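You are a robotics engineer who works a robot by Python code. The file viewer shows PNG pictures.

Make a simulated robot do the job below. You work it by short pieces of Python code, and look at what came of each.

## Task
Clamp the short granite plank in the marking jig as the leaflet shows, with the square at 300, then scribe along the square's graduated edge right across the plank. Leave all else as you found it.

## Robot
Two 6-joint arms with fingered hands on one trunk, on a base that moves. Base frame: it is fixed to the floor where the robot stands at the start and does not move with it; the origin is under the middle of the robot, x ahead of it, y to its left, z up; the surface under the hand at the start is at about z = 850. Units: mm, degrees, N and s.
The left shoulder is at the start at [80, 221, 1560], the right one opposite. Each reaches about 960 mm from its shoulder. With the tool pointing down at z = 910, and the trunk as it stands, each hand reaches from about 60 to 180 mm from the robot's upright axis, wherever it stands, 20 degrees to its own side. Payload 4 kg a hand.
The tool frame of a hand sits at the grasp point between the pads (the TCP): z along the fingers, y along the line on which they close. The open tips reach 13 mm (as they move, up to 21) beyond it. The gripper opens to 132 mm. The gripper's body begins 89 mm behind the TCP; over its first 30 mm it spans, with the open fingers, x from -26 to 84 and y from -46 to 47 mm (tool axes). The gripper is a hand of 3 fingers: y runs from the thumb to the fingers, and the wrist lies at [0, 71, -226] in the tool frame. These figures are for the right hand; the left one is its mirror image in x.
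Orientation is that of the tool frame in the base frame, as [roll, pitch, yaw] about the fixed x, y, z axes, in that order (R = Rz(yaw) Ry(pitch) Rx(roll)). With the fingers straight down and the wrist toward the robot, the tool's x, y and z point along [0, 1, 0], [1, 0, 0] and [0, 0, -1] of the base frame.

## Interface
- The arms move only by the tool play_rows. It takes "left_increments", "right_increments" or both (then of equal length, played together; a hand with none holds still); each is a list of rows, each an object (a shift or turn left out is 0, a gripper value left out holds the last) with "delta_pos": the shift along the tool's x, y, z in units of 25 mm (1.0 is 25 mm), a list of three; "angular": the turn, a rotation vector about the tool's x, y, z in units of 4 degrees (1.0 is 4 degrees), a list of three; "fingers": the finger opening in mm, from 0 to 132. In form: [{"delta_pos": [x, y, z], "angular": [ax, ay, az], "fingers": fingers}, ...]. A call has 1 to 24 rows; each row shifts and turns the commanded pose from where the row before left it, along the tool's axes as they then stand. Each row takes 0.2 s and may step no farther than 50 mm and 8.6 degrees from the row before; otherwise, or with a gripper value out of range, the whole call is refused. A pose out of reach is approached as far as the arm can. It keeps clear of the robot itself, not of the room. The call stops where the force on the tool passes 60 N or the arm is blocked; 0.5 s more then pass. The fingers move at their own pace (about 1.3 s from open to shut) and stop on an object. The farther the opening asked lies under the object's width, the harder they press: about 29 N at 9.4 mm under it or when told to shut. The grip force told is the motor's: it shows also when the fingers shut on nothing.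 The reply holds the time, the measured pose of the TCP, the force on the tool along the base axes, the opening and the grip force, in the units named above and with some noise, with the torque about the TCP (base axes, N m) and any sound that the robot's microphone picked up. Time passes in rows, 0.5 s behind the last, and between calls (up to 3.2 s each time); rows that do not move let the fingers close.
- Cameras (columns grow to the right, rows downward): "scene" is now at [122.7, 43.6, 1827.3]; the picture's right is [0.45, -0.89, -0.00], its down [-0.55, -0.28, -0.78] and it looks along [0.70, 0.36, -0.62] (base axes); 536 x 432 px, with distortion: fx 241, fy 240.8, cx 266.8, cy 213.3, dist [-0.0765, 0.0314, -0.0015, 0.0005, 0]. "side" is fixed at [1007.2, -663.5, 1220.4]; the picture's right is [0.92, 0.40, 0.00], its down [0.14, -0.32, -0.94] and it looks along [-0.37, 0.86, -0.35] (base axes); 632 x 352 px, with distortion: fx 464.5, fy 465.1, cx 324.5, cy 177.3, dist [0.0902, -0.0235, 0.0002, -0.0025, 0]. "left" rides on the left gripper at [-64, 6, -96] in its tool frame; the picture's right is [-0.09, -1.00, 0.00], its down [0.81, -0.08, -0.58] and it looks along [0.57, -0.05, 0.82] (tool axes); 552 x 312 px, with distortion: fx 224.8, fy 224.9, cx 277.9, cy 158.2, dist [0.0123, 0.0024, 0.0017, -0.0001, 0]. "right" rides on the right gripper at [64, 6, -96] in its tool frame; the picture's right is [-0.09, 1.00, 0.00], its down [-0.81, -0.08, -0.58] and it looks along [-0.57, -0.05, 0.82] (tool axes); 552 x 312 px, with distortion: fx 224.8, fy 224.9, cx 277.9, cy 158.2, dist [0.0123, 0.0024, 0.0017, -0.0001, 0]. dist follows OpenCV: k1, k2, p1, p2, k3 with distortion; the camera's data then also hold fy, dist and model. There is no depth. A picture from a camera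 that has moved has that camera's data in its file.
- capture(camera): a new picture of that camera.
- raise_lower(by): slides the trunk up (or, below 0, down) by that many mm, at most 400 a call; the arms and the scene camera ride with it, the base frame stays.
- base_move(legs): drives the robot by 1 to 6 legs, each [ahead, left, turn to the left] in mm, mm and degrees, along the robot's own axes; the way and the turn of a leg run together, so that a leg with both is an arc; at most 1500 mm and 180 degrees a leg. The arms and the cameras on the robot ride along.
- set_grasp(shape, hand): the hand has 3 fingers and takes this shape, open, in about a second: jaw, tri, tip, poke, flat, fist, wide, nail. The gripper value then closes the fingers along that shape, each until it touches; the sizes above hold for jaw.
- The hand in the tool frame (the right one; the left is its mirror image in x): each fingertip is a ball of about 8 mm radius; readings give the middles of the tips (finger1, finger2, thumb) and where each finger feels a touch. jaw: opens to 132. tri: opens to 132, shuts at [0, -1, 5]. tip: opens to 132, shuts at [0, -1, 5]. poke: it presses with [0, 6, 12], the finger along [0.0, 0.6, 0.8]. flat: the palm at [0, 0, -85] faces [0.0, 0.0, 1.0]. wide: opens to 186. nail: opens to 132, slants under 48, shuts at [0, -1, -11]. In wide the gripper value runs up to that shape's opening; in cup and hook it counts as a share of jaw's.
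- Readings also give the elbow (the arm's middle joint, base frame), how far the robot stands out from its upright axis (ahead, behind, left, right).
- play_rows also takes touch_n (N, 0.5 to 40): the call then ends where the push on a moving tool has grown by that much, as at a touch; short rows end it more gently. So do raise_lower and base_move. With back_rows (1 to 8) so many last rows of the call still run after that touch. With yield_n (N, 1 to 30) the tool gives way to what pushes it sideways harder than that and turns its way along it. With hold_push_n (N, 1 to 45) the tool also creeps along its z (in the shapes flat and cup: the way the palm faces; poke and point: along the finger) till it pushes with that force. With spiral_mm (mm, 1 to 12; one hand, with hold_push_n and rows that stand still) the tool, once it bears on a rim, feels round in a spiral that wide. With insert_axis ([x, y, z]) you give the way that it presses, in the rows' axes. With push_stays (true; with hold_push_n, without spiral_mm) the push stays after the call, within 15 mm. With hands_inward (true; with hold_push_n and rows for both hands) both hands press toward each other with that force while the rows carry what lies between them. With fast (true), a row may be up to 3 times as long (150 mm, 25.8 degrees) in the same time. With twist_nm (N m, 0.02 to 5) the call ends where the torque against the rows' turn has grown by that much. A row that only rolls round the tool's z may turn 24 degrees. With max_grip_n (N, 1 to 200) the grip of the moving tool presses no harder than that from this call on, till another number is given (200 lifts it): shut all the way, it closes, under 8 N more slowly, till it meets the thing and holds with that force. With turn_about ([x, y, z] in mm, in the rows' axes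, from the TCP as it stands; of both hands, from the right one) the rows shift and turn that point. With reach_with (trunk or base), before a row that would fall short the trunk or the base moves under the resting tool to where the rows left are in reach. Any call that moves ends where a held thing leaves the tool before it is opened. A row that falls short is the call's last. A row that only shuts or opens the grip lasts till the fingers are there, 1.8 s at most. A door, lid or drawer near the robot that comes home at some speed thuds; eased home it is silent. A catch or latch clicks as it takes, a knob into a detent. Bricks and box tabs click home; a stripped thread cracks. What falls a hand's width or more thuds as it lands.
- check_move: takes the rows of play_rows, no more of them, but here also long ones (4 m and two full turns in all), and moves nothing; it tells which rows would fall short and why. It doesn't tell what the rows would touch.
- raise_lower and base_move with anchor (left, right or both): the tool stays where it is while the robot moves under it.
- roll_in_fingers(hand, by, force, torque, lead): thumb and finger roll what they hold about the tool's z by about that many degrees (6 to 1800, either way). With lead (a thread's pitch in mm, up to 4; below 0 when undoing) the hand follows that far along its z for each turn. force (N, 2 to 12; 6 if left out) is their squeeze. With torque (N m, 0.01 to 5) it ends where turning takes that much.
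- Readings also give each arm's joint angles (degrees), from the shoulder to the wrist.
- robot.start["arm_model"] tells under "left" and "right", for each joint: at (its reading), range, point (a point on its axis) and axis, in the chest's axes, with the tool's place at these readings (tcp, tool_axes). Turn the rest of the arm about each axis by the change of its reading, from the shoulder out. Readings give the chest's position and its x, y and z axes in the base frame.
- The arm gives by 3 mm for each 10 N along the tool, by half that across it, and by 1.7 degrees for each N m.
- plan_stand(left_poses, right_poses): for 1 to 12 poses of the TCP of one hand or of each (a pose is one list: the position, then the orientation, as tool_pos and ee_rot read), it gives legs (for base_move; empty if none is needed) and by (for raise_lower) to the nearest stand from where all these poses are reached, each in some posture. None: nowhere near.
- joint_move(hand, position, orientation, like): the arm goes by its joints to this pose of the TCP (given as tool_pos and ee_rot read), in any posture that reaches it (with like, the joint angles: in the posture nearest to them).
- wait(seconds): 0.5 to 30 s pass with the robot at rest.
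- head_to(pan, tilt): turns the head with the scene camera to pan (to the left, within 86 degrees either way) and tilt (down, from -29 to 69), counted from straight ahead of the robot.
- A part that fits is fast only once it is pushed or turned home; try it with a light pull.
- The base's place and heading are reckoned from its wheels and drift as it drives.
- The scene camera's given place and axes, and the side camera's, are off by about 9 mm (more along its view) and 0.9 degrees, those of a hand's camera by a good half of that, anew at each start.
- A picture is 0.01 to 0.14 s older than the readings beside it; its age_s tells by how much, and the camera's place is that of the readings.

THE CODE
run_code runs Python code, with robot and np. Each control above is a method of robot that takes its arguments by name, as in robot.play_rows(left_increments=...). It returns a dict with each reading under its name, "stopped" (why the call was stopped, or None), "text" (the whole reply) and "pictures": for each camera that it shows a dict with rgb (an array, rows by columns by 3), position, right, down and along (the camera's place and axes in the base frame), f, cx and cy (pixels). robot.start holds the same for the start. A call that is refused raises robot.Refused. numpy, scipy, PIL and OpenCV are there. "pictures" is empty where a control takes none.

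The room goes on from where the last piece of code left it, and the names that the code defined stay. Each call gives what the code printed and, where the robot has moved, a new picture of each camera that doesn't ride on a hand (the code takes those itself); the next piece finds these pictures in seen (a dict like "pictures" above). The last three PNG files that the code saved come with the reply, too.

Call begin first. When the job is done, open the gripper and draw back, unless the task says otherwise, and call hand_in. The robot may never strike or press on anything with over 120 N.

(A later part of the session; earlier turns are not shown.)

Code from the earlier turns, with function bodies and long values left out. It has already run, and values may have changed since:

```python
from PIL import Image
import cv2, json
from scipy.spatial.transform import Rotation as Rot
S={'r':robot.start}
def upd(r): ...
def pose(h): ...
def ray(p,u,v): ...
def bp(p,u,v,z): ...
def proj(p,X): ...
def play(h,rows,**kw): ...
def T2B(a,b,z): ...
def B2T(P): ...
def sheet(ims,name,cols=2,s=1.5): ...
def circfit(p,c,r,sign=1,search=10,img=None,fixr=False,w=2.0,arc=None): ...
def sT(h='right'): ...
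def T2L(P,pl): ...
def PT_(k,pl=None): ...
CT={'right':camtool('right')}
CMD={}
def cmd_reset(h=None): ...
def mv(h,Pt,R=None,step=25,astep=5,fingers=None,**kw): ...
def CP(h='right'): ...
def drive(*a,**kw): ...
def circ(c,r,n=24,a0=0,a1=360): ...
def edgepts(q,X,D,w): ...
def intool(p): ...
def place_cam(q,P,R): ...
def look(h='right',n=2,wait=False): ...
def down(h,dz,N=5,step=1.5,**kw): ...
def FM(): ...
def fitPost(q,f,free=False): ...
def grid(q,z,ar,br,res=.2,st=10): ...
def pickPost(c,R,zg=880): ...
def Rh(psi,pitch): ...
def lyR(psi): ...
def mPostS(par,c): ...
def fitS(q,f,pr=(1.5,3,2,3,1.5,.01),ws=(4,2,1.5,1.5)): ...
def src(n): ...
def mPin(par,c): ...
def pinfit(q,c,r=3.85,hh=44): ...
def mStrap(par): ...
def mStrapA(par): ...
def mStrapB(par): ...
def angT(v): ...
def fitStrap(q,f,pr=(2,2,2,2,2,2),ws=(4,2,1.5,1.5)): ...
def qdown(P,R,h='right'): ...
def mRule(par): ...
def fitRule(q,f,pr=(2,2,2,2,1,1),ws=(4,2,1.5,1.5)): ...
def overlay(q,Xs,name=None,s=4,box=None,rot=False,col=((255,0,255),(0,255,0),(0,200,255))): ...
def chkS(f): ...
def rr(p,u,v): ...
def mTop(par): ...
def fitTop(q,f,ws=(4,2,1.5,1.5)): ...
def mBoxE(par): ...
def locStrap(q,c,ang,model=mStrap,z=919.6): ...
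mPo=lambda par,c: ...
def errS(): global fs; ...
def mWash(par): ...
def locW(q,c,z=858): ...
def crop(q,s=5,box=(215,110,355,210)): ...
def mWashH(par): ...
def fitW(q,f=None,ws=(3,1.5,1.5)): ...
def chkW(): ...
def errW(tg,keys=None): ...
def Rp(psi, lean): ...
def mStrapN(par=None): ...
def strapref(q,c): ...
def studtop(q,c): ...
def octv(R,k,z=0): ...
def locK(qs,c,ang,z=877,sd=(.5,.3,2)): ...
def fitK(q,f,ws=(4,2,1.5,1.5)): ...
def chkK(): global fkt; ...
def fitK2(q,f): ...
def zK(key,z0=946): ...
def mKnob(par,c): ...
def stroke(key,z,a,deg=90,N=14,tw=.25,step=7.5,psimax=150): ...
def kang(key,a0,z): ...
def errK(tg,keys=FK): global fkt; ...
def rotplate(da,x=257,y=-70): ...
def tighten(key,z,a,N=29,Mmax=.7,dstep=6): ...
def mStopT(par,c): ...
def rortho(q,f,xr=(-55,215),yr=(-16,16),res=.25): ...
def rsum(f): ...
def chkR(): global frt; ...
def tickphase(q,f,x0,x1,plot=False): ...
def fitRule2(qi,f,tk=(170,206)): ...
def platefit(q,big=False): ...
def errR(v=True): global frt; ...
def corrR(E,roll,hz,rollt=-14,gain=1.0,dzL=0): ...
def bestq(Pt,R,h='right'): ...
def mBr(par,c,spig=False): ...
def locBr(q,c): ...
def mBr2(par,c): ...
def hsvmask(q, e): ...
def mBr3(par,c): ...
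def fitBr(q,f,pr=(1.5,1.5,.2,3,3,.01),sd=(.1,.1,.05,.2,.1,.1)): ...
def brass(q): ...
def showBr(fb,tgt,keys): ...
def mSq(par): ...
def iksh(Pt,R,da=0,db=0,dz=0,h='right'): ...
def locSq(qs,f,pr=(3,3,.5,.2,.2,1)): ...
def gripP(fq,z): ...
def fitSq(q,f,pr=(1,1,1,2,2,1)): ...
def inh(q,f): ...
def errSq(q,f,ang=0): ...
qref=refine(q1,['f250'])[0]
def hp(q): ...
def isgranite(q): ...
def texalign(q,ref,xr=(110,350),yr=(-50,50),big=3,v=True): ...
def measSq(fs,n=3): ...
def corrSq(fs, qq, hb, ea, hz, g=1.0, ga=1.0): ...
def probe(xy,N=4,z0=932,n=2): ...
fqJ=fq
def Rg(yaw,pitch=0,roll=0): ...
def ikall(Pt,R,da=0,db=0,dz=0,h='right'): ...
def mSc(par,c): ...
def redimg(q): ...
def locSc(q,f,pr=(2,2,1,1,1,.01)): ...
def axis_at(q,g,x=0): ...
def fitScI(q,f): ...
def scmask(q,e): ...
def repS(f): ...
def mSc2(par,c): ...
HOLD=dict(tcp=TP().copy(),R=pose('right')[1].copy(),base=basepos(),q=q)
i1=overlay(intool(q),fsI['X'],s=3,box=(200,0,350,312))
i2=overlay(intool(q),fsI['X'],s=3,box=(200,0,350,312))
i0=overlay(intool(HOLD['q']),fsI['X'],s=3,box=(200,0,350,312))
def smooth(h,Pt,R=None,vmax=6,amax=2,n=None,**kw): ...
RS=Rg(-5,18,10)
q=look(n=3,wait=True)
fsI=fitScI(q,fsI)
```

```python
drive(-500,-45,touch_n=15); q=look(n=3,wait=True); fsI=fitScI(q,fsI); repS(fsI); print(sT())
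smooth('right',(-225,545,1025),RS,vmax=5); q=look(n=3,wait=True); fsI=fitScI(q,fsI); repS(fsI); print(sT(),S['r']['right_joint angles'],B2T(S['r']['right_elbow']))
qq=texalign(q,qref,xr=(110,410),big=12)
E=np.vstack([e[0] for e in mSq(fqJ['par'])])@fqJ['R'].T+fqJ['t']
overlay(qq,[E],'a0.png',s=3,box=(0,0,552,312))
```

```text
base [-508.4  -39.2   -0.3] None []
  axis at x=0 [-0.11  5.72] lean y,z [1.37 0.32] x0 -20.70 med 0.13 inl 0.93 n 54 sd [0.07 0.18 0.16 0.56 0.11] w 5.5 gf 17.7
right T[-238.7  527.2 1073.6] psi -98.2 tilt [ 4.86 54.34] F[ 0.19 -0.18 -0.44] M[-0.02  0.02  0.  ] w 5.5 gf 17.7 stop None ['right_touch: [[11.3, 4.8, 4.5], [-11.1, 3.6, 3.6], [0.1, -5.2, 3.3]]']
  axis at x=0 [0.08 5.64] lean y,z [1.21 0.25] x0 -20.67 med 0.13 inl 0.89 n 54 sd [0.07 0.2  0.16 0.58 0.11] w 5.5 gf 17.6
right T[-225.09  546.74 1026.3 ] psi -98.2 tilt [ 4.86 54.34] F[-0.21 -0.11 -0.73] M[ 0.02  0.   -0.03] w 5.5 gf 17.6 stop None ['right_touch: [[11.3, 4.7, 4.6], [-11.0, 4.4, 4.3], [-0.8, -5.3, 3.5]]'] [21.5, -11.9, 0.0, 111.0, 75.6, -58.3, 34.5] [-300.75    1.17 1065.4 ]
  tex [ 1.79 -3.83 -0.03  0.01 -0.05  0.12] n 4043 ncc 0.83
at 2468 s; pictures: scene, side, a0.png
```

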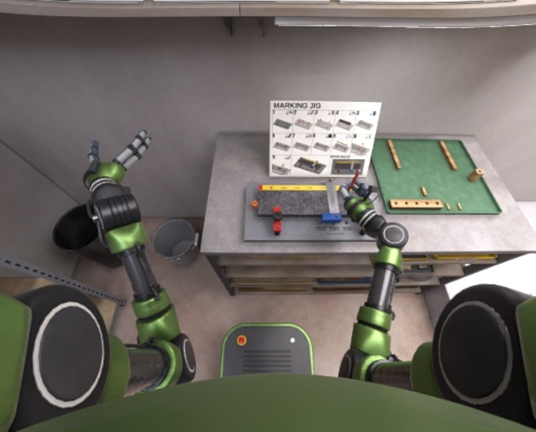

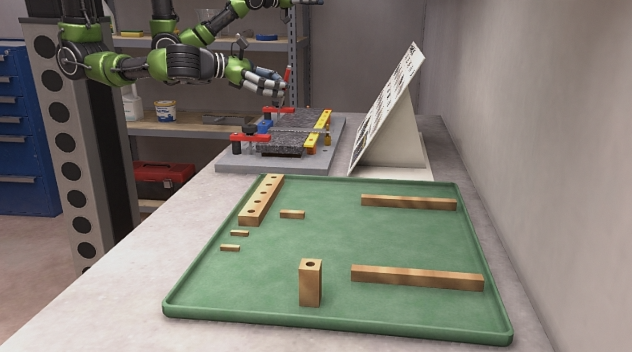

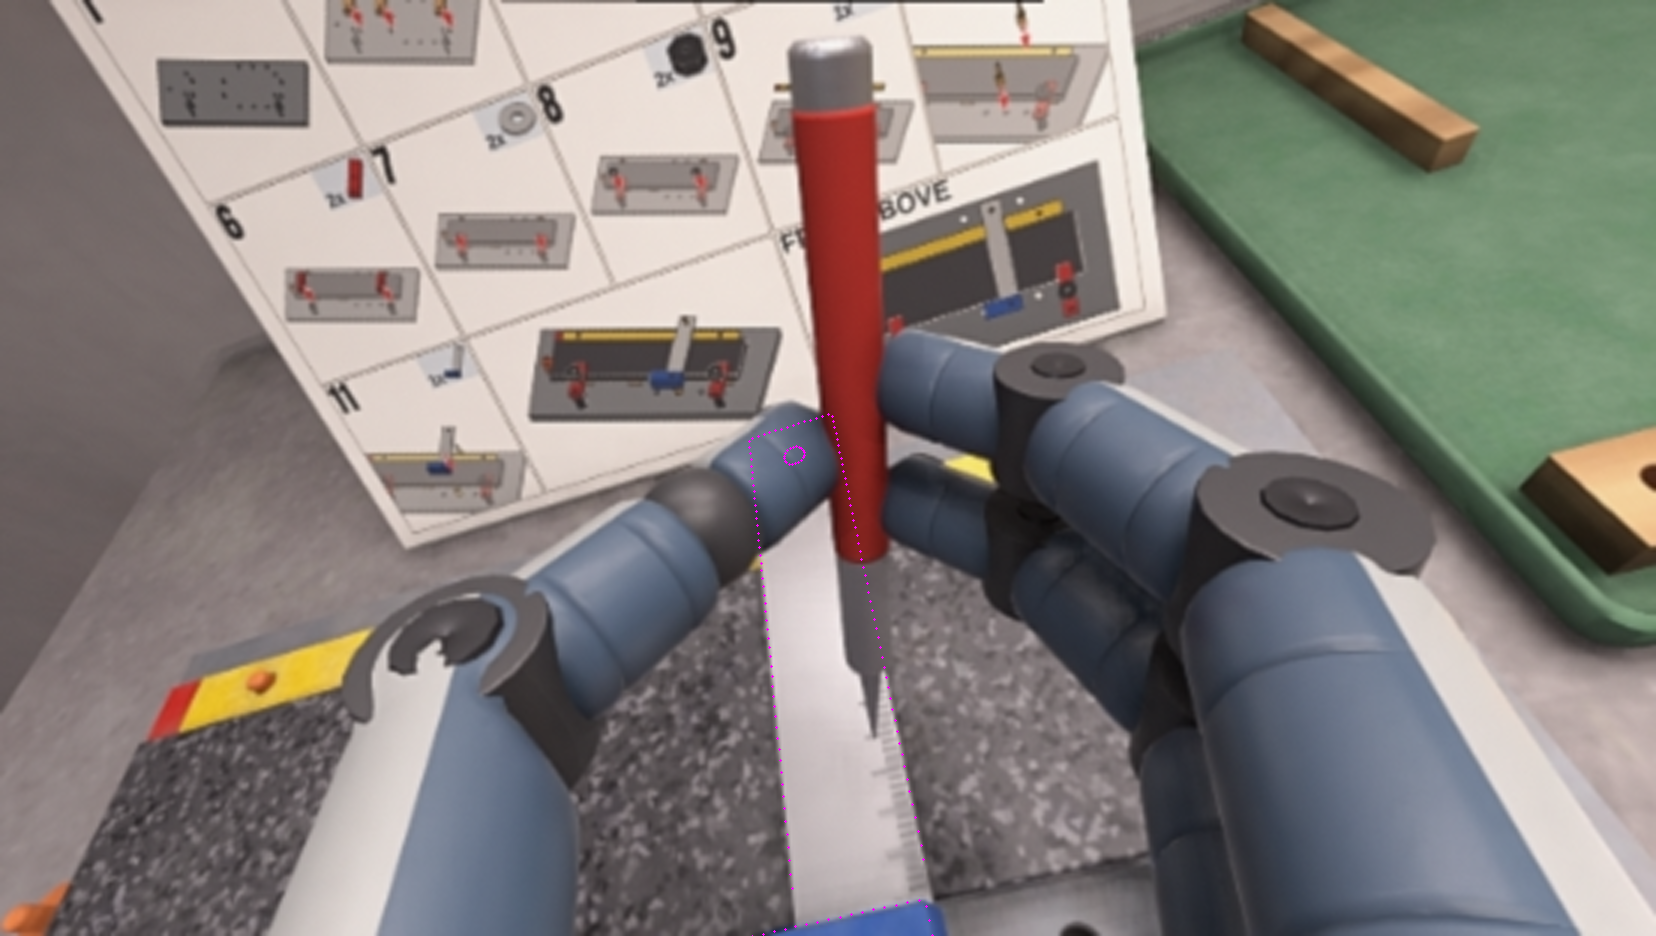

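```python
Image.fromarray(cv2.resize(q['rgb'][215:260,275:310],None,fx=20,fy=20,interpolation=cv2.INTER_CUBIC)).save('a1.png')
OFFS=np.array([1.8,-3.8,0.])
def texloc(q,v=False,big=2):
    global OFFS
    q0=place_cam(q,q['tp']+T2B(*OFFS),q['tR']); qq=texalign(q0,qref,xr=(130,410),big=big,v=v); OFFS=OFFS+np.r_[qq['corr'][:2]*.3,0]; return qq
def tip_from_px(q,u,v,xt):
    o,w=ray(intool(q),u,v); return o+w*(xt-o[0])/w[0]
TIP0=tip_from_px(q,291.4,246.2,fsI['t'][0]-60); F0=dict(fsI); print('tip',TIP0,'by model',fsI['t']+fsI['R']@[0,0,-60])
def tipT(f):
    m=f['t']+f['R']@[0,0,-60]; m0=F0['t']+F0['R']@[0,0,-60]
    # lateral change from the picture direction of the model tip
    c=CT['right']['position']; a=c+(m-c)*(TIP0[2]-c[2])/(m[2]-c[2]); b=c+(m0-c)*(TIP0[2]-c[2])/(m0[2]-c[2])
    return TIP0+np.array([0,a[1]-b[1],0])
def measT(show=None,n=3,wait=True):
    global fsI
    q=look(n=n,wait=wait); fsI=fitScI(q,fsI); qq=texloc(q); t=tipT(fsI); X=B2T(qq['tp']+qq['tR']@t); L=np.r_[T2L(X,S['pl']),X[2]]
    # the graduated edge as seen in this picture
    y0=np.clip(L[1],-55,40); ys=[y for y in np.arange(-52,60,2.) if not (L[1]-3<y<L[1]+32)]
    Xe=np.array([T2B(*PT_((299.5,y,911.2))) for y in ys]); De=np.tile(T2B(*(PT_((0,1,0))-PT_((0,0,0)))),(len(ys),1))
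    e,nn,ok=edgepts(qq,Xe,De,3); xs=[T2L(B2T(bp(qq,u,v,911.2)),S['pl'])[0] for (u,v),k in zip(e,ok) if k]
    xe=np.median(xs) if xs else np.nan
    print('tip',L,'edge %.2f (%d)'%(xe,len(xs)),'dy %.2f x0 %.2f leanz %.1f'%(t[1]-TIP0[1],fsI['t'][0],np.degrees(fsI['R'][2,2])),'ncc %.2f'%qq['ncc'],'F',B2T(S['r'].get('right_mean force',S['r']['right_force'])),'M',B2T(S['r']['right_torque']))
    im=overlay(qq,[(qq['tp']+qq['tR']@t)[None]],s=8,box=(250,190,340,290)); return L,xe,qq,im
def tipmove(L,goal,g=1.,**kw):
    d=(PT_(goal)-PT_(L))*g; return smooth('right',CP()+d,**kw)
L,xe,qq,im=measT(); tipmove(L,(303,-52,925),vmax=4)
L,xe,qq,im=measT(); tipmove(L,(302.5,-53,914.5),vmax=3)
L,xe,qq,im=measT(); sheet([im],'a0.png',1,1); print(sT())
Image.fromarray(qq['rgb']).resize((1104,624),Image.LANCZOS).save('a2.png')
```

```text
tip [-80.67  -1.85   5.18] by model [-80.65  -1.63   5.29]
tip [298.62 -26.53 948.88] edge 299.40 (19) dy -0.11 x0 -20.63 leanz 0.1 ncc 0.89 F [ 0.26  0.3  -0.62] M [-0.03 -0.   -0.01]
tip [300.98 -52.87 925.11] edge 297.80 (29) dy -0.07 x0 -20.53 leanz -0.5 ncc 0.47 F [ 0.44  0.23 -0.72] M [-0.02  0.03 -0.04]
tip [303.77 -52.86 914.82] edge 299.50 (32) dy -0.48 x0 -20.43 leanz -0.8 ncc 0.47 F [-0.11 -0.07 -0.62] M [-0.05  0.05  0.01]
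right T[-219.41  521.18  991.9 ] psi -98.2 tilt [ 4.88 54.36] F[-0.11 -0.07 -0.62] M[-0.05  0.05  0.01] w 5.5 gf 17.7 stop None ['right_touch: [[12.8, 5.0, 4.9], [-10.9, 4.1, 4.3], [0.4, -4.9, 4.1]]']
at 2474 s; pictures: scene, side, a1.png, a0.png, a2.png
```

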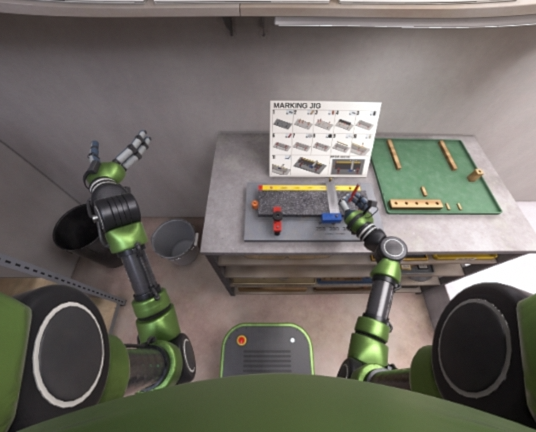

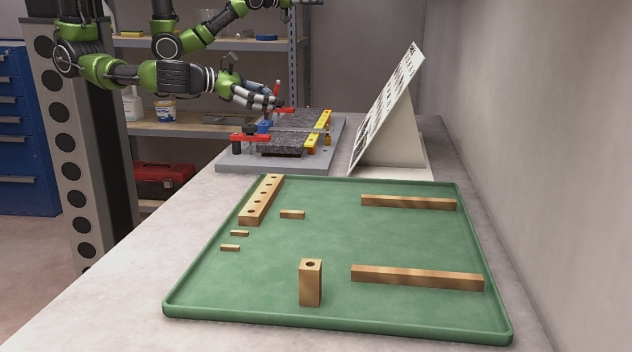

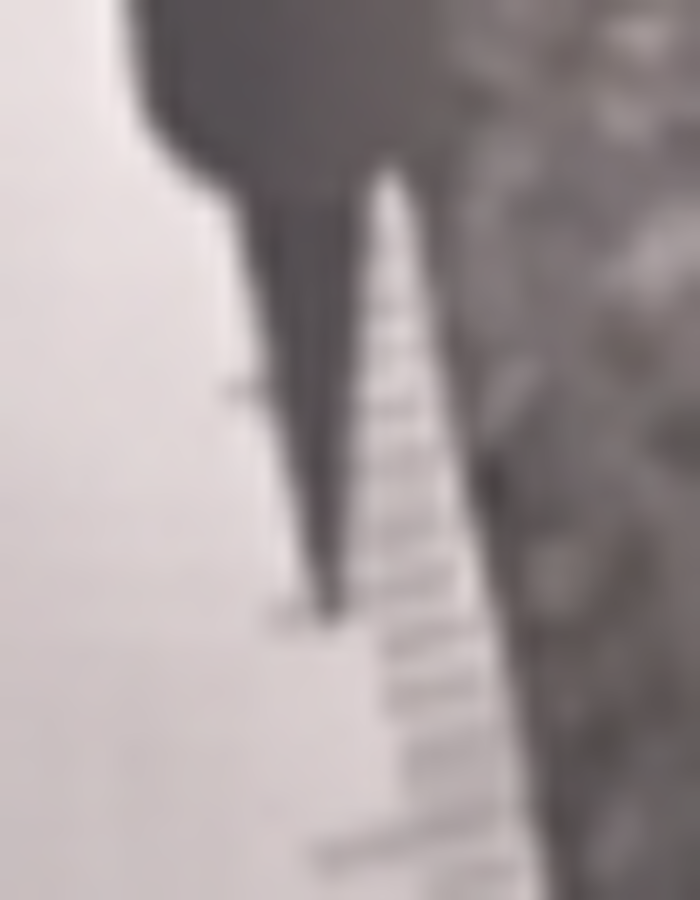

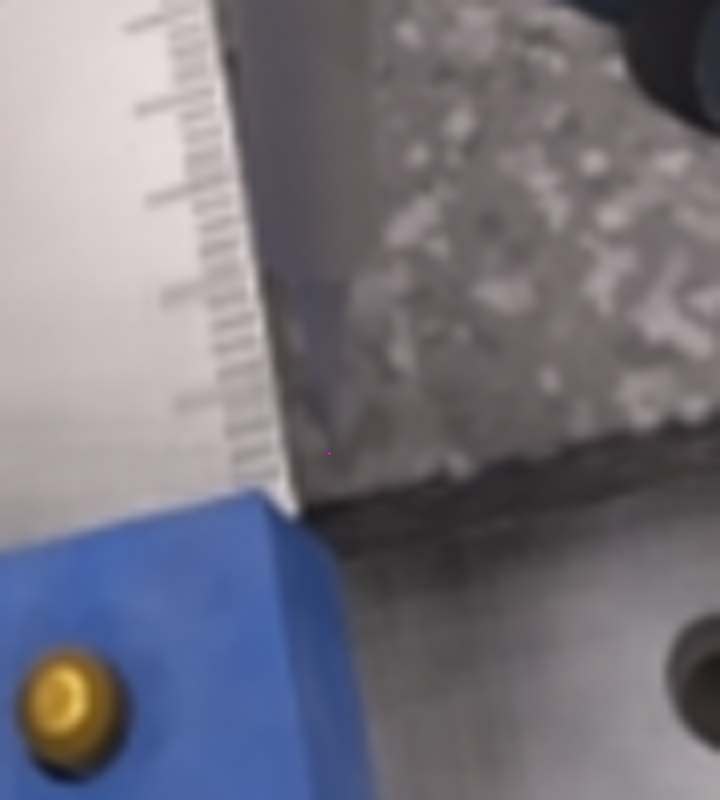

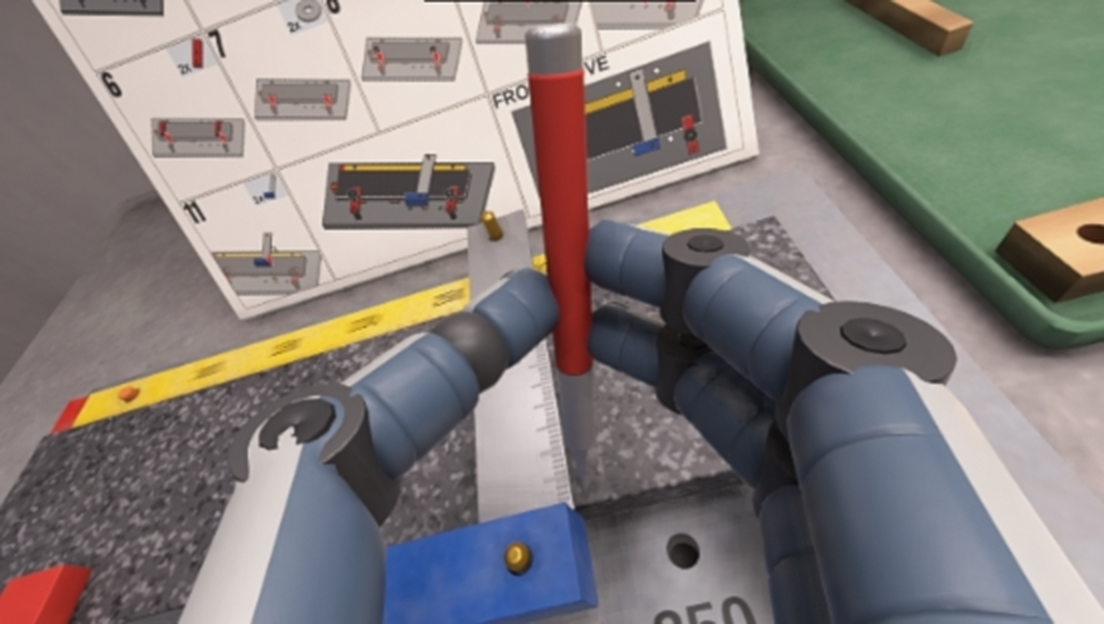

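```python
HM=np.zeros((312,552),np.uint8)
for poly in ([(130,624),(235,470),(232,420),(280,385),(345,378),(430,330),(470,305),(520,265),(560,280),(560,330),(505,365),(478,420),(400,485),(388,540),(388,624)],
             [(522,20),(588,20),(598,450),(588,495),(572,495),(560,450)],
             [(588,215),(700,222),(755,235),(830,298),(955,330),(965,390),(1104,590),(1104,624),(770,624),(755,490),(675,420),(655,385),(588,355)]):
    cv2.fillPoly(HM,[np.array(poly,np.int32)//2],1)
HM=cv2.dilate(HM,np.ones((7,7),np.uint8))
_isgr=isgranite
def isgranite(q):
    m=_isgr(q)
    if S.get('scr') and q is not qref and q['rgb'] is not qref['rgb']:
        m=m&(HM==0); sq=np.zeros((312,552),np.uint8)
        for box in ([(259,-60),(304,-60),(304,70),(259,70)],):
            uv=proj(q,np.array([T2B(*PT_((x,y,910))) for x,y in box])); cv2.fillPoly(sq,[np.round(uv).astype(np.int32)],1)
        m=m&(sq==0)
    return m
S['scr']=True; OFFS=np.array([1.8,-3.8,0.])
L,xe,qq,im=measT(); print(qq['corr'],OFFS)
tipmove(L,(xe+1.6,-53.3,911.5),vmax=2); L,xe,qq,im=measT()
if abs(L[0]-xe-1.3)>.6 or abs(L[1]+53.5)>.8: tipmove(L,(xe+1.3,-53.5,911),g=.7,vmax=2); L,xe,qq,im=measT()
sheet([im],'a0.png',1,1)
```

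```text
tip [303.99 -52.98 914.95] edge 299.83 (34) dy -0.42 x0 -20.41 leanz -0.8 ncc 0.97 F [-0.19 -0.1  -0.84] M [-0.04 -0.02  0.03]
[ 0.12 -0.71  0.05  0.02 -0.01 -0.01] [ 1.84 -4.01  0.  ]
tip [301.13 -53.99 912.1 ] edge 299.61 (31) dy -0.08 x0 -20.44 leanz -0.8 ncc 0.96 F [-0.04  0.42 -0.62] M [-0.02 -0.03  0.01]
at 2477 s; pictures: scene, side, a0.png
```

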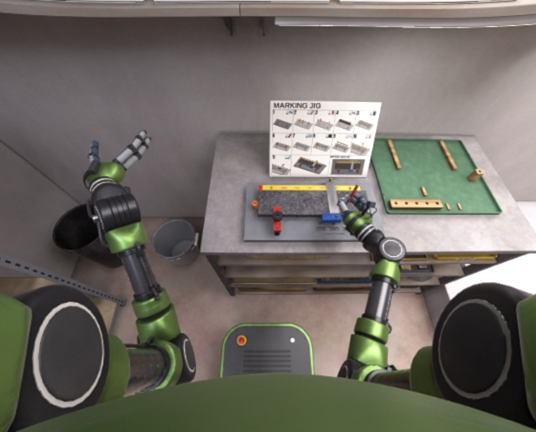

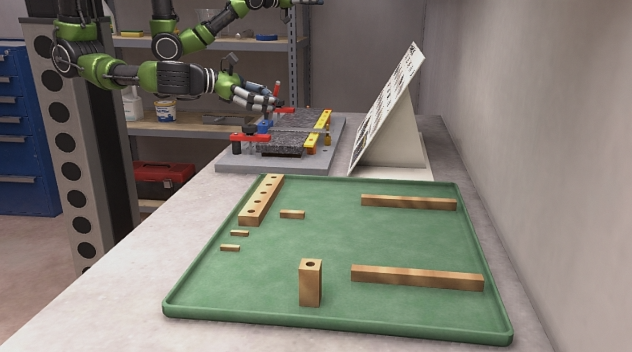

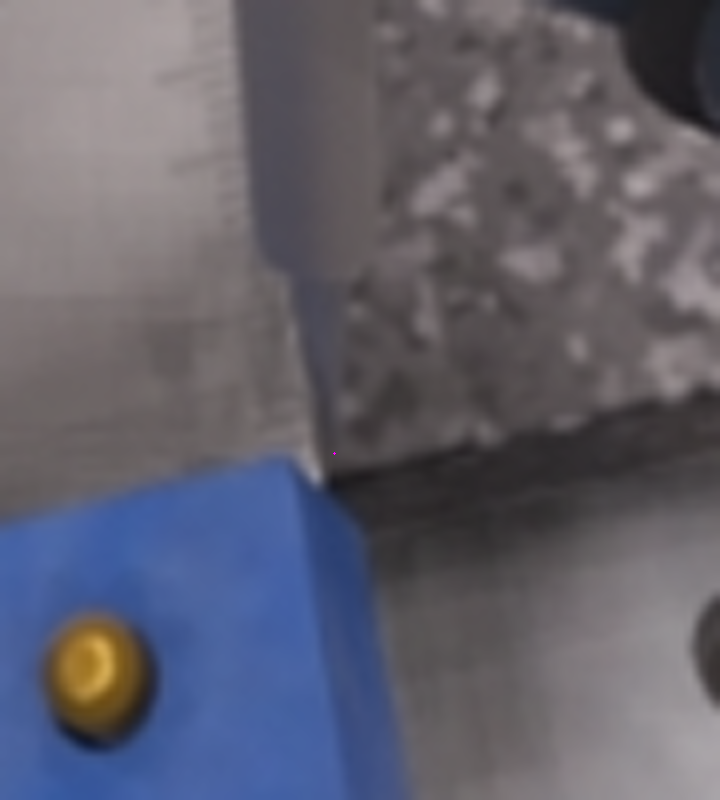

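```python
ims=[]
tipmove(L,(xe+1.4,-53.5,909.2),vmax=1.5); L,xe,qq,im=measT(); ims.append(im)
if L[2]>909.9: tipmove(L,(xe+1.2,-53.5,909.0),vmax=1.5); L,xe,qq,im=measT()
tipmove(L,(xe-.8,-53.5,min(L[2],909.2)),vmax=1.); L,xe,qq,im=measT(); ims.append(im)
sheet(ims,'a0.png',2,1); print(sT())
```

```text
tip [301.69 -52.37 908.58] edge 299.88 (36) dy -0.22 x0 -20.43 leanz -0.8 ncc 0.95 F [ 0.02 -0.08 -0.63] M [-0.   -0.01  0.02]
tip [298.7  -53.62 908.43] edge 298.72 (33) dy -0.17 x0 -20.50 leanz -0.5 ncc 0.95 F [-0.17  0.12 -0.83] M [ 0.    0.   -0.01]
right T[-224.42  519.43  985.4 ] psi -98.2 tilt [ 4.88 54.36] F[-0.17  0.12 -0.83] M[ 0.    0.   -0.01] w 5.5 gf 18.1 stop None ['right_touch: [[12.1, 5.6, 5.7], [-10.9, 4.3, 4.3], [0.4, -5.1, 4.9]]']
at 2480 s; pictures: scene, side, a0.png
```

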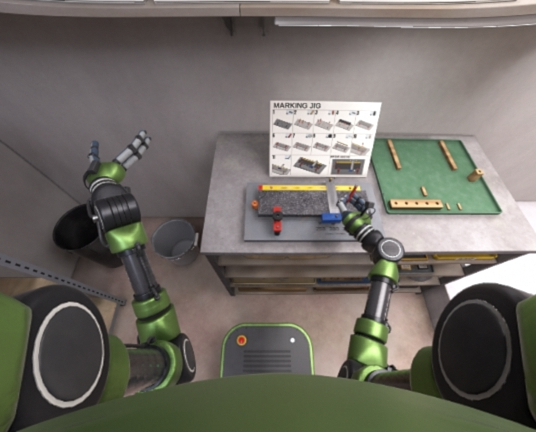

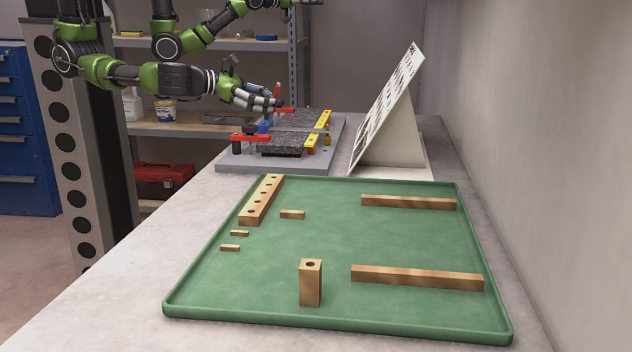

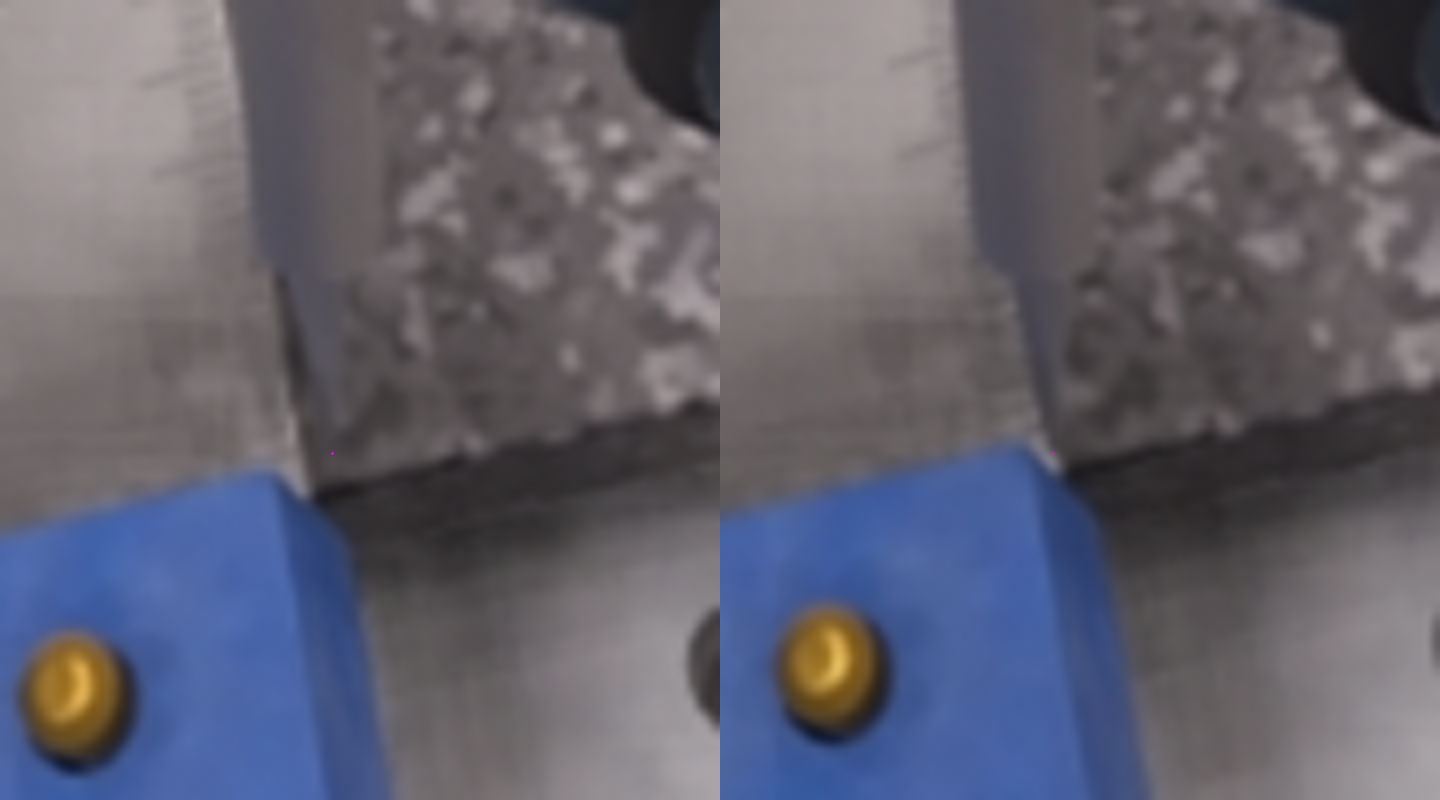

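```python
ims=[]
tipmove(L,(300.3,-53.5,L[2]+.5),vmax=1.); L,xe,qq,im=measT()
if L[0]<299.9: tipmove(L,(300.3,-53.5,L[2]),vmax=1.); L,xe,qq,im=measT()
ims.append(im)
r=down('right',6,N=1.6,step=.5); print(sT())
L,xe,qq,im=measT(); ims.append(im); sheet(ims,'a0.png',2,1)
```

```text
tip [299.79 -53.17 907.87] edge 299.28 (31) dy 0.00 x0 -20.51 leanz -0.5 ncc 0.94 F [-0.02 -0.06 -0.59] M [ 0.02 -0.01 -0.02]
tip [299.77 -53.18 907.89] edge 299.23 (30) dy 0.02 x0 -20.45 leanz -0.7 ncc 0.94 F [ 0.27  0.02 -0.38] M [-0.03 -0.    0.01]
right T[-221.27  519.85  978.9 ] psi -98.2 tilt [ 4.88 54.36] F[ 0.28  0.23 -0.1 ] M[-0.02  0.01  0.01] w 4.8 gf 17.5 stop None ['right_touch: [[11.4, 6.7, 4.1], [-10.4, 4.7, 2.7], [0.1, -3.3, 2.3]]']
tip [301.63 -53.2  901.59] edge 299.13 (34) dy 0.44 x0 -20.62 leanz -0.0 ncc 0.93 F [-0.21  0.16 -0.35] M [-0.   -0.04 -0.04]
at 2485 s; pictures: scene, side, a0.png
```

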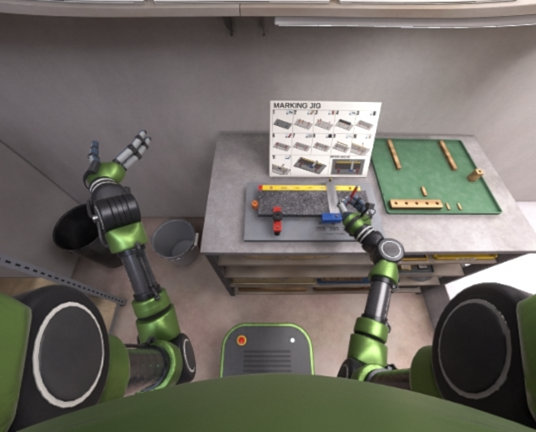

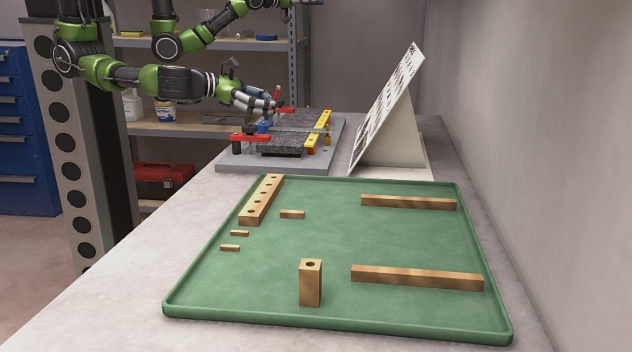

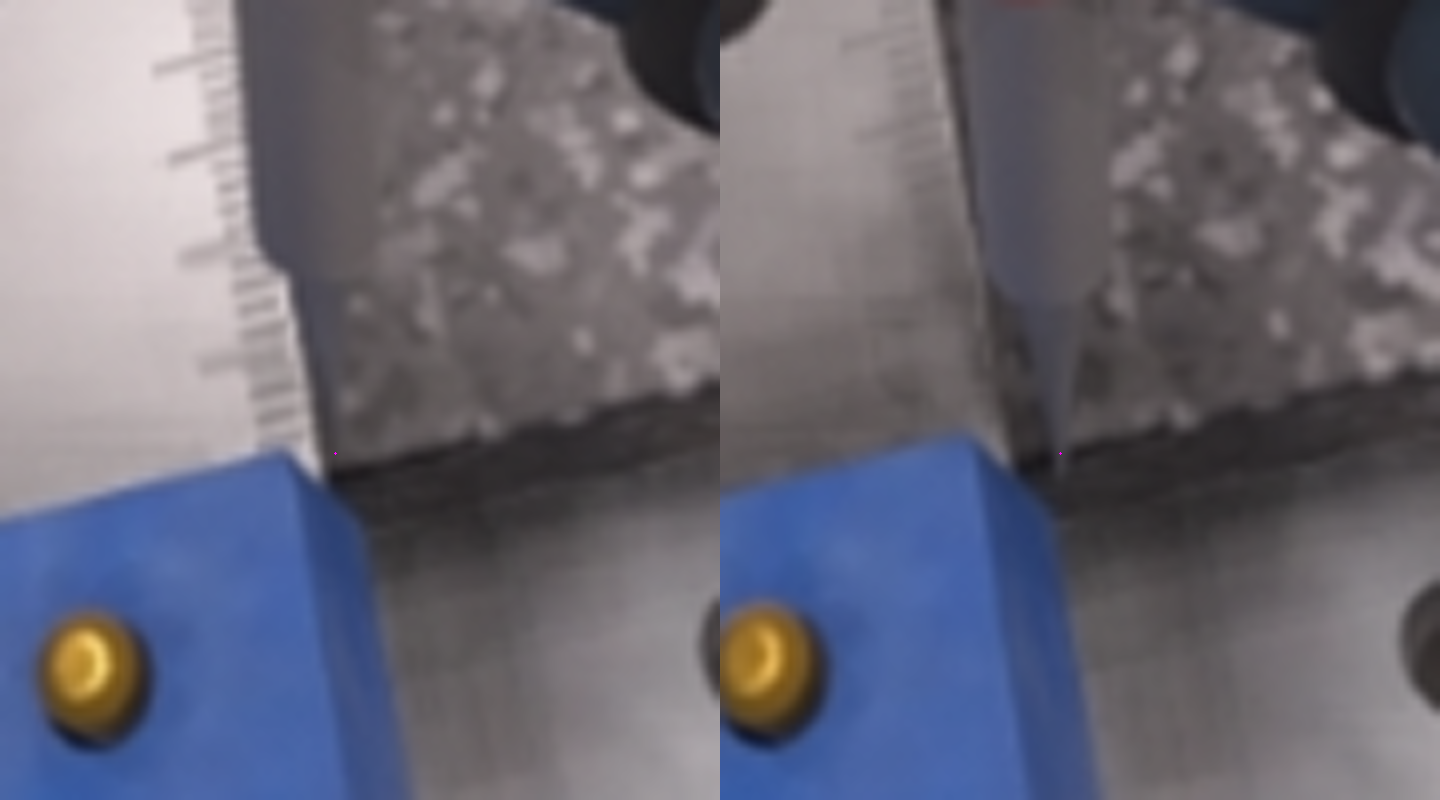

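```python
qa=qq; print(S['r']['right_fingertips']); repS(fsI)
smooth('right',CP()+[0,-2,14],vmax=2)
L,xe,qq,im=measT(); repS(fsI); print(sT()); print(S['r']['right_fingertips'])
smooth('right',CP()+[-12,25,5],vmax=3)
L,xe,qb,im2=measT(); repS(fsI)
sheet([cv2.resize(p['rgb'][0:290,200:400],None,fx=3,fy=3,interpolation=cv2.INTER_CUBIC) for p in (qa,qq,qb)],'a0.png',3,1)
sheet([im,im2],'a1.png',2,1)
```

```text
[[12.5, 8.4, 5.1], [-12.1, 7.2, 3.3], [-0.2, -6.6, 1.7]]
  axis at x=0 [0.66 4.02] lean y,z [ 1.27 -0.01] x0 -20.62 med 0.13 inl 0.94 n 48 sd [0.08 0.2  0.16 0.55 0.11] w 4.8 gf 18.3
tip [302.37 -56.01 915.71] edge 299.50 (39) dy 1.02 x0 -20.76 leanz 0.3 ncc 0.92 F [-0.34 -0.12 -0.64] M [-0.05 -0.04 -0.01]
  axis at x=0 [0.54 4.36] lean y,z [0.77 0.33] x0 -20.76 med 0.11 inl 0.96 n 48 sd [0.07 0.2  0.15 0.53 0.1 ] w 4.4 gf 18.2
right T[-222.11  517.7   993.3 ] psi -98.2 tilt [ 4.88 54.36] F[-0.34 -0.12 -0.64] M[-0.05 -0.04 -0.01] w 4.4 gf 18.2 stop None ['right_touch: [[11.2, 5.2, 4.5], [-11.2, 4.8, 2.8], [-0.1, -4.6, 2.4]]']
[[12.5, 8.4, 5.1], [-12.1, 7.2, 3.3], [-0.2, -6.6, 1.7]]
tip [289.37 -30.74 920.71] edge 299.29 (37) dy -0.11 x0 -20.92 leanz 1.1 ncc 0.97 F [-0.25  0.12 -0.45] M [ 0.02 -0.01  0.  ]
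  axis at x=0 [-0.23  4.87] lean y,z [0.99 1.08] x0 -20.92 med 0.11 inl 0.94 n 49 sd [0.08 0.19 0.15 0.56 0.11] w 3.9 gf 17.6
at 2492 s; pictures: scene, side, a0.png, a1.png
```

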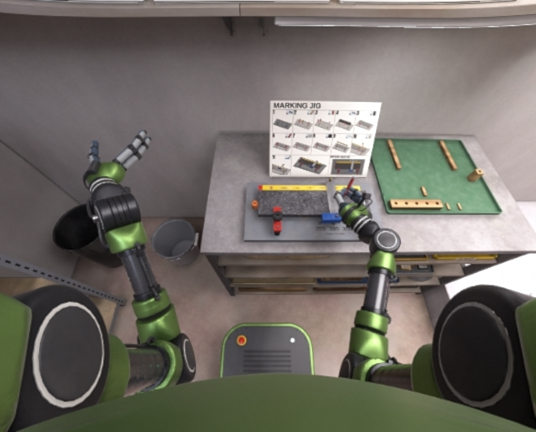

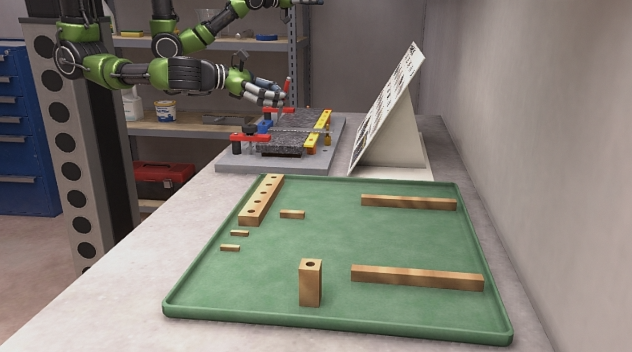

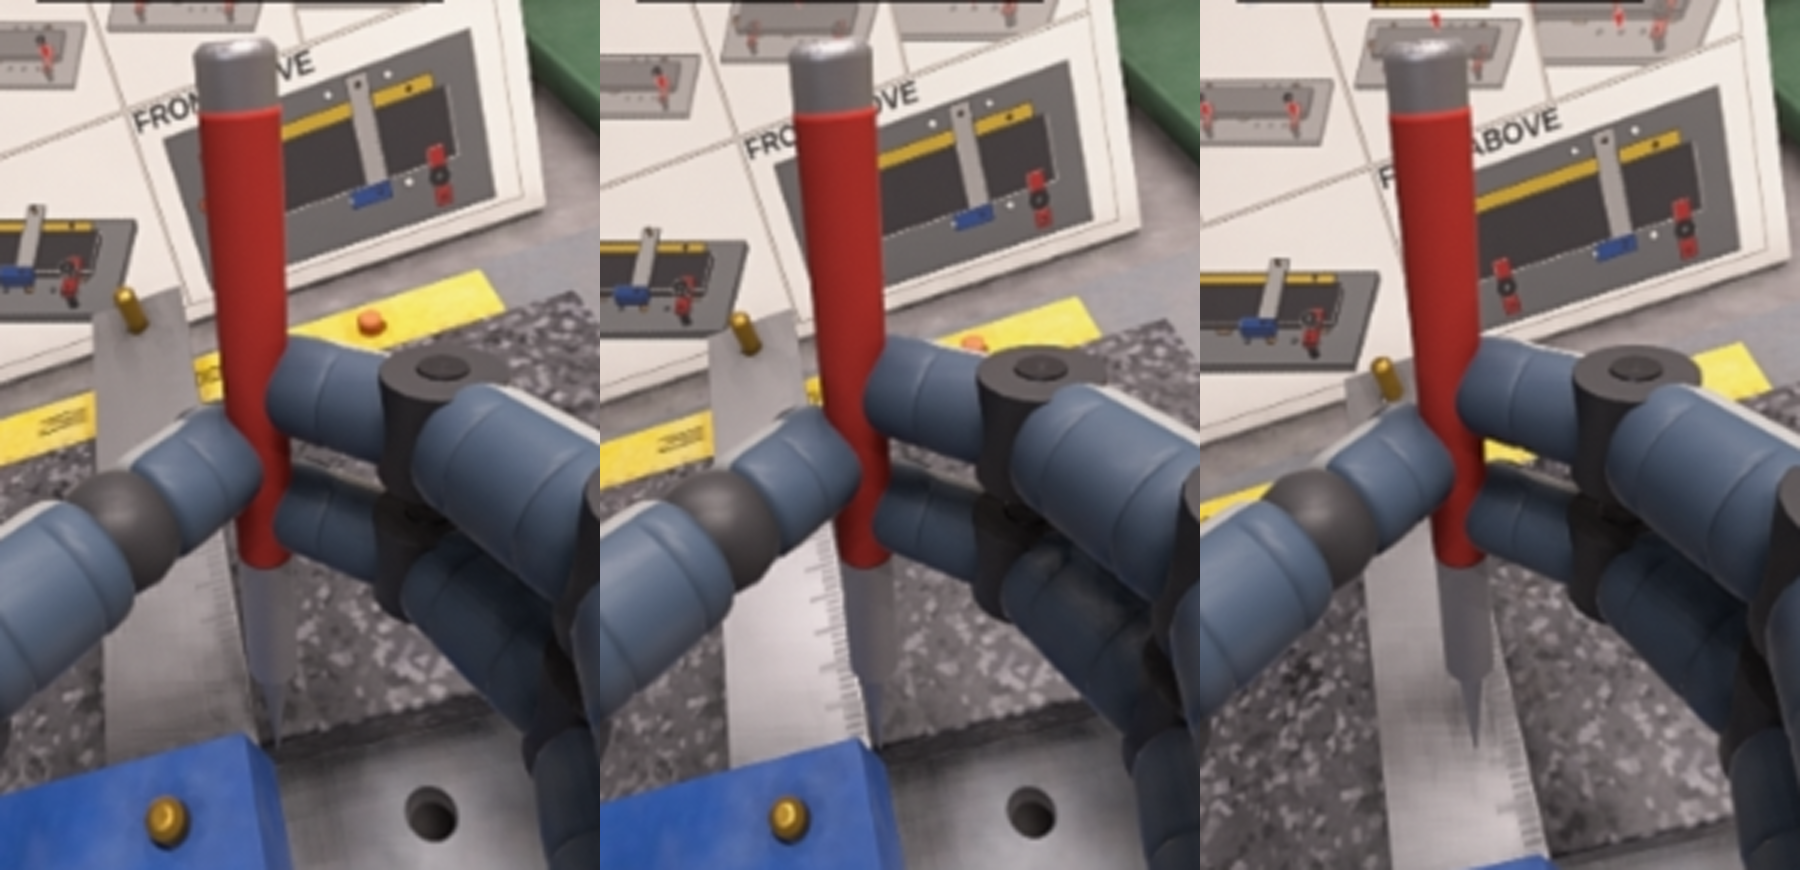

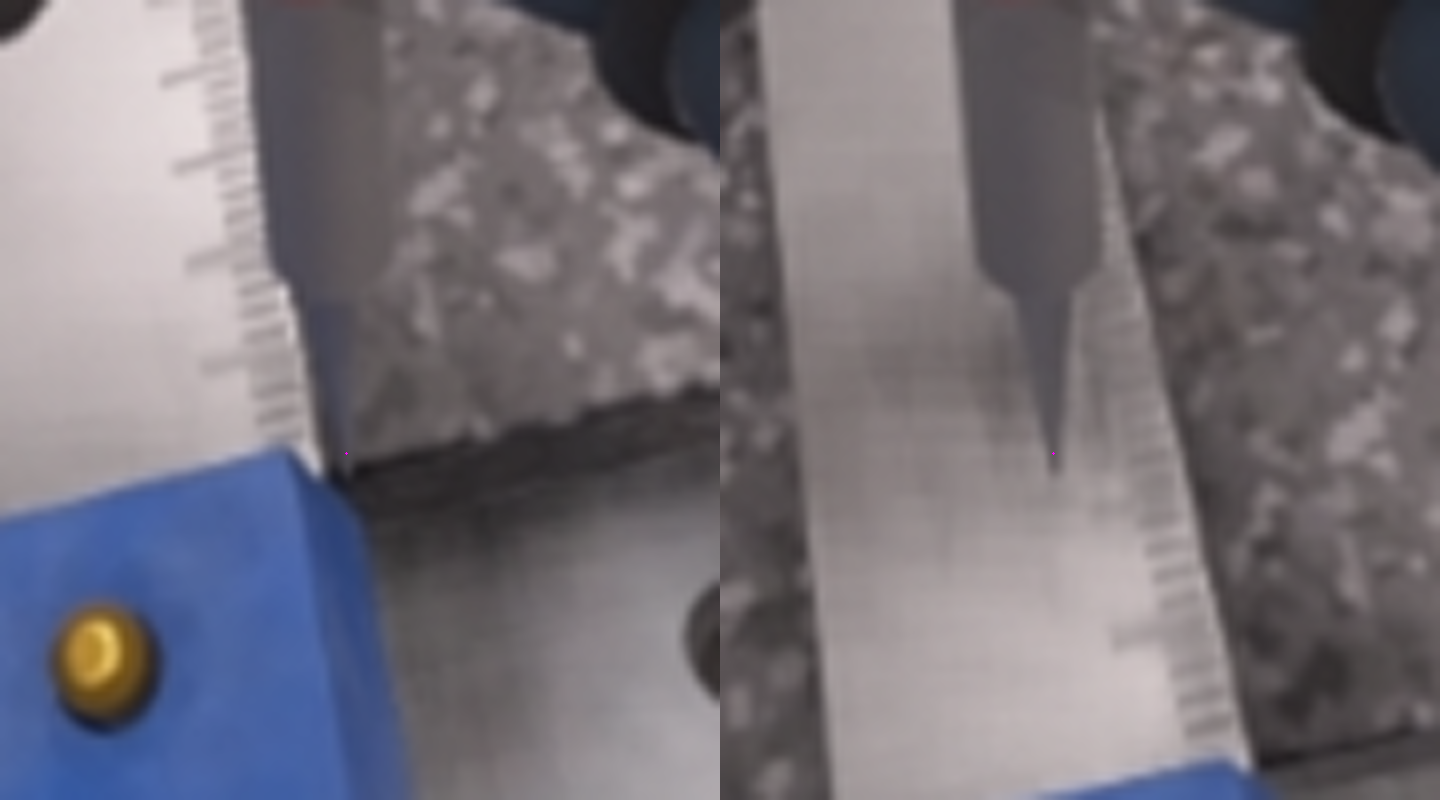

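```python
def gap(q):
    # picture columns of the fingertips' innermost edges (blue against red)
    a=q['rgb'].astype(float); b=a[...,2]-a[...,0]; o=[]
    for v0,v1,side in ((120,140,1),(160,180,1),(145,165,-1)):
        m=b[v0:v1,260:320]>8; cols=np.arange(260,320)
        if side>0: sel=m[:,22:]; o.append(282+np.argmax(sel.any(0)))
        else: sel=m[:,:30]; o.append(260+29-np.argmax(sel.any(0)[::-1]))
    return o
def stat(n=3):
    global fsI
    q=look(n=n,wait=True); fsI=fitScI(q,fsI); repS(fsI); print('    tips',S['r']['right_fingertips'],'touch',S['r'].get('right_touch'),'F',B2T(S['r']['right_mean force'])); return q
smooth('right',CP()+[0,10,55],vmax=4); q=stat()
S['scr']=False
drive(-200,-10,touch_n=15); q=stat()
drive(62,23,touch_n=15); q=stat(); print(sT())
Image.fromarray(q['rgb']).resize((1104,624),Image.LANCZOS).save('a0.png')
```

```text
axis at x=0 [-0.11  5.11] lean y,z [0.55 0.86] x0 -20.94 med 0.12 inl 0.92 n 51 sd [0.08 0.21 0.15 0.57 0.11] w 3.9 gf 17.8
    tips [[11.6, 7.5, 4.2], [-11.8, 7.5, 3.1], [-0.7, -8.1, 3.1]] touch [[11.7, 5.3, 4.2], [-11.1, 4.2, 3.6], [-0.3, -4.7, 3.2]] F [-0.18 -0.01 -0.66]
base [-191.1   -9.7    0.2] None []
  axis at x=0 [-0.21  4.05] lean y,z [ 0.39 -1.71] x0 -20.38 med 0.12 inl 1.00 n 47 sd [0.07 0.2  0.16 0.49 0.09] w 3.4 gf 18.0
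    tips [[11.6, 7.5, 4.2], [-11.9, 6.7, 4.2], [-0.7, -8.1, 3.1]] touch [[12.3, 4.0, 3.4], [-11.8, 5.1, 4.2], [0.2, -5.2, 3.0]] F [-0.44 -0.18 -0.61]
base [67.4 22.9 -0.3] None []
  axis at x=0 [-0.    3.96] lean y,z [ 0.73 -2.06] x0 -20.31 med 0.10 inl 0.98 n 48 sd [0.07 0.19 0.17 0.49 0.09] w 2.7 gf 17.6
    tips [[11.6, 7.5, 4.2], [-11.9, 6.7, 4.2], [0.3, -7.4, 3.1]] touch [[11.7, 5.9, 4.2], [-11.0, 4.6, 3.3], [0.1, -5.0, 3.0]] F [-0.05 -0.24 -0.71]
right T[ 341.55  614.71 1052.9 ] psi -98.2 tilt [ 4.88 54.36] F[-0.05 -0.24 -0.71] M[0.02 0.   0.01] w 2.7 gf 17.6 stop None ['right_touch: [[11.7, 5.9, 4.2], [-11.0, 4.6, 3.3], [0.1, -5.0, 3.0]]']
at 2511 s; pictures: scene, side, a0.png
```

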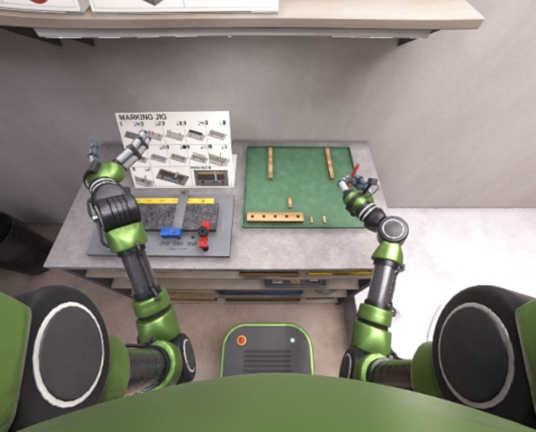

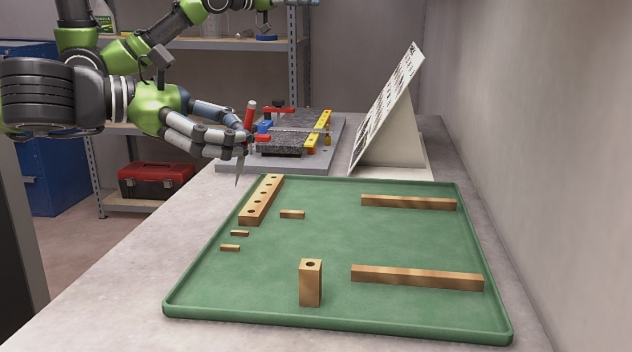

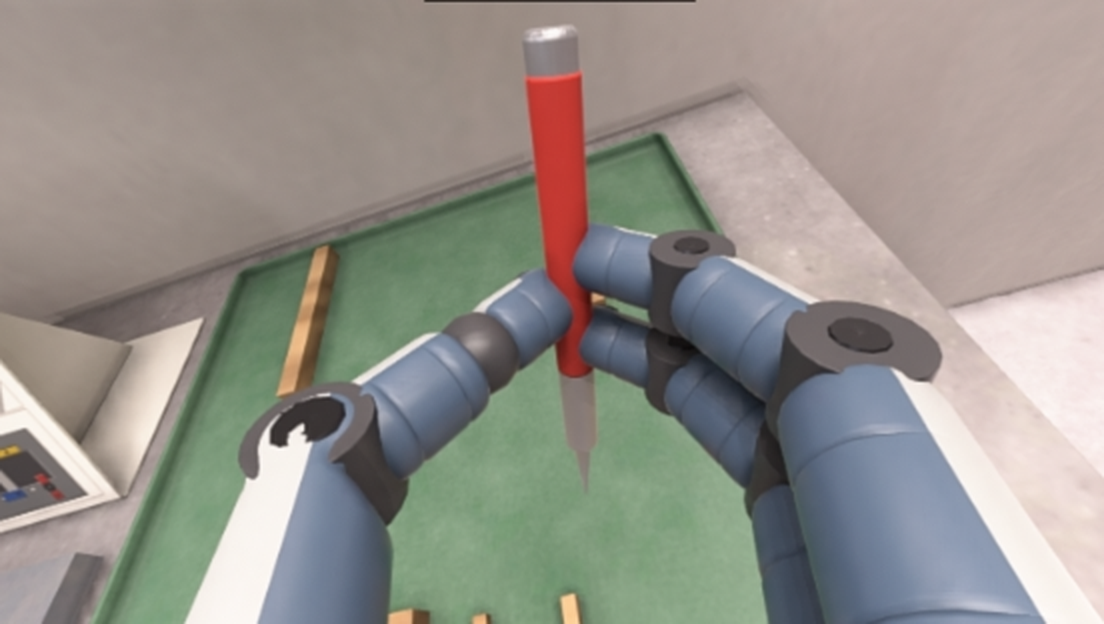

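```python
LSC=57.7
def needle(q,guess=None):
    """pixel of the needle's end: tracked from the dark/grey cone"""
    return None
R=Rg(-10,0,0); smooth('right',(395,690,1010),R,vmax=4,amax=1.6); q=stat()
cf,r_,e_,stg=circfit(q,np.array([401.5,707.8,911.]),5.7,search=12); print(cf,r_,e_,stg)
overlay(q,[np.array([T2B(*p) for p in circ(cf,5.7,20)[0]])],'a0.png',s=8,box=(240,190,340,290))
```

```text
axis at x=0 [-0.16  4.26] lean y,z [ 1.34 -0.55] x0 -20.54 med 0.10 inl 0.98 n 48 sd [0.07 0.19 0.16 0.51 0.1 ] w 3.1 gf 18.1
    tips [[11.6, 7.5, 4.2], [-11.9, 6.7, 4.2], [0.2, -7.5, 2.8]] touch [[12.2, 4.9, 4.0], [-11.3, 4.6, 3.2], [-0.4, -5.4, 3.5]] F [ 0.03  0.11 -0.63]
[401.91 712.92 911.  ] 5.536852167487497 0.030203533397060944 84.81071472167969
at 2517 s; pictures: scene, side, a0.png
```

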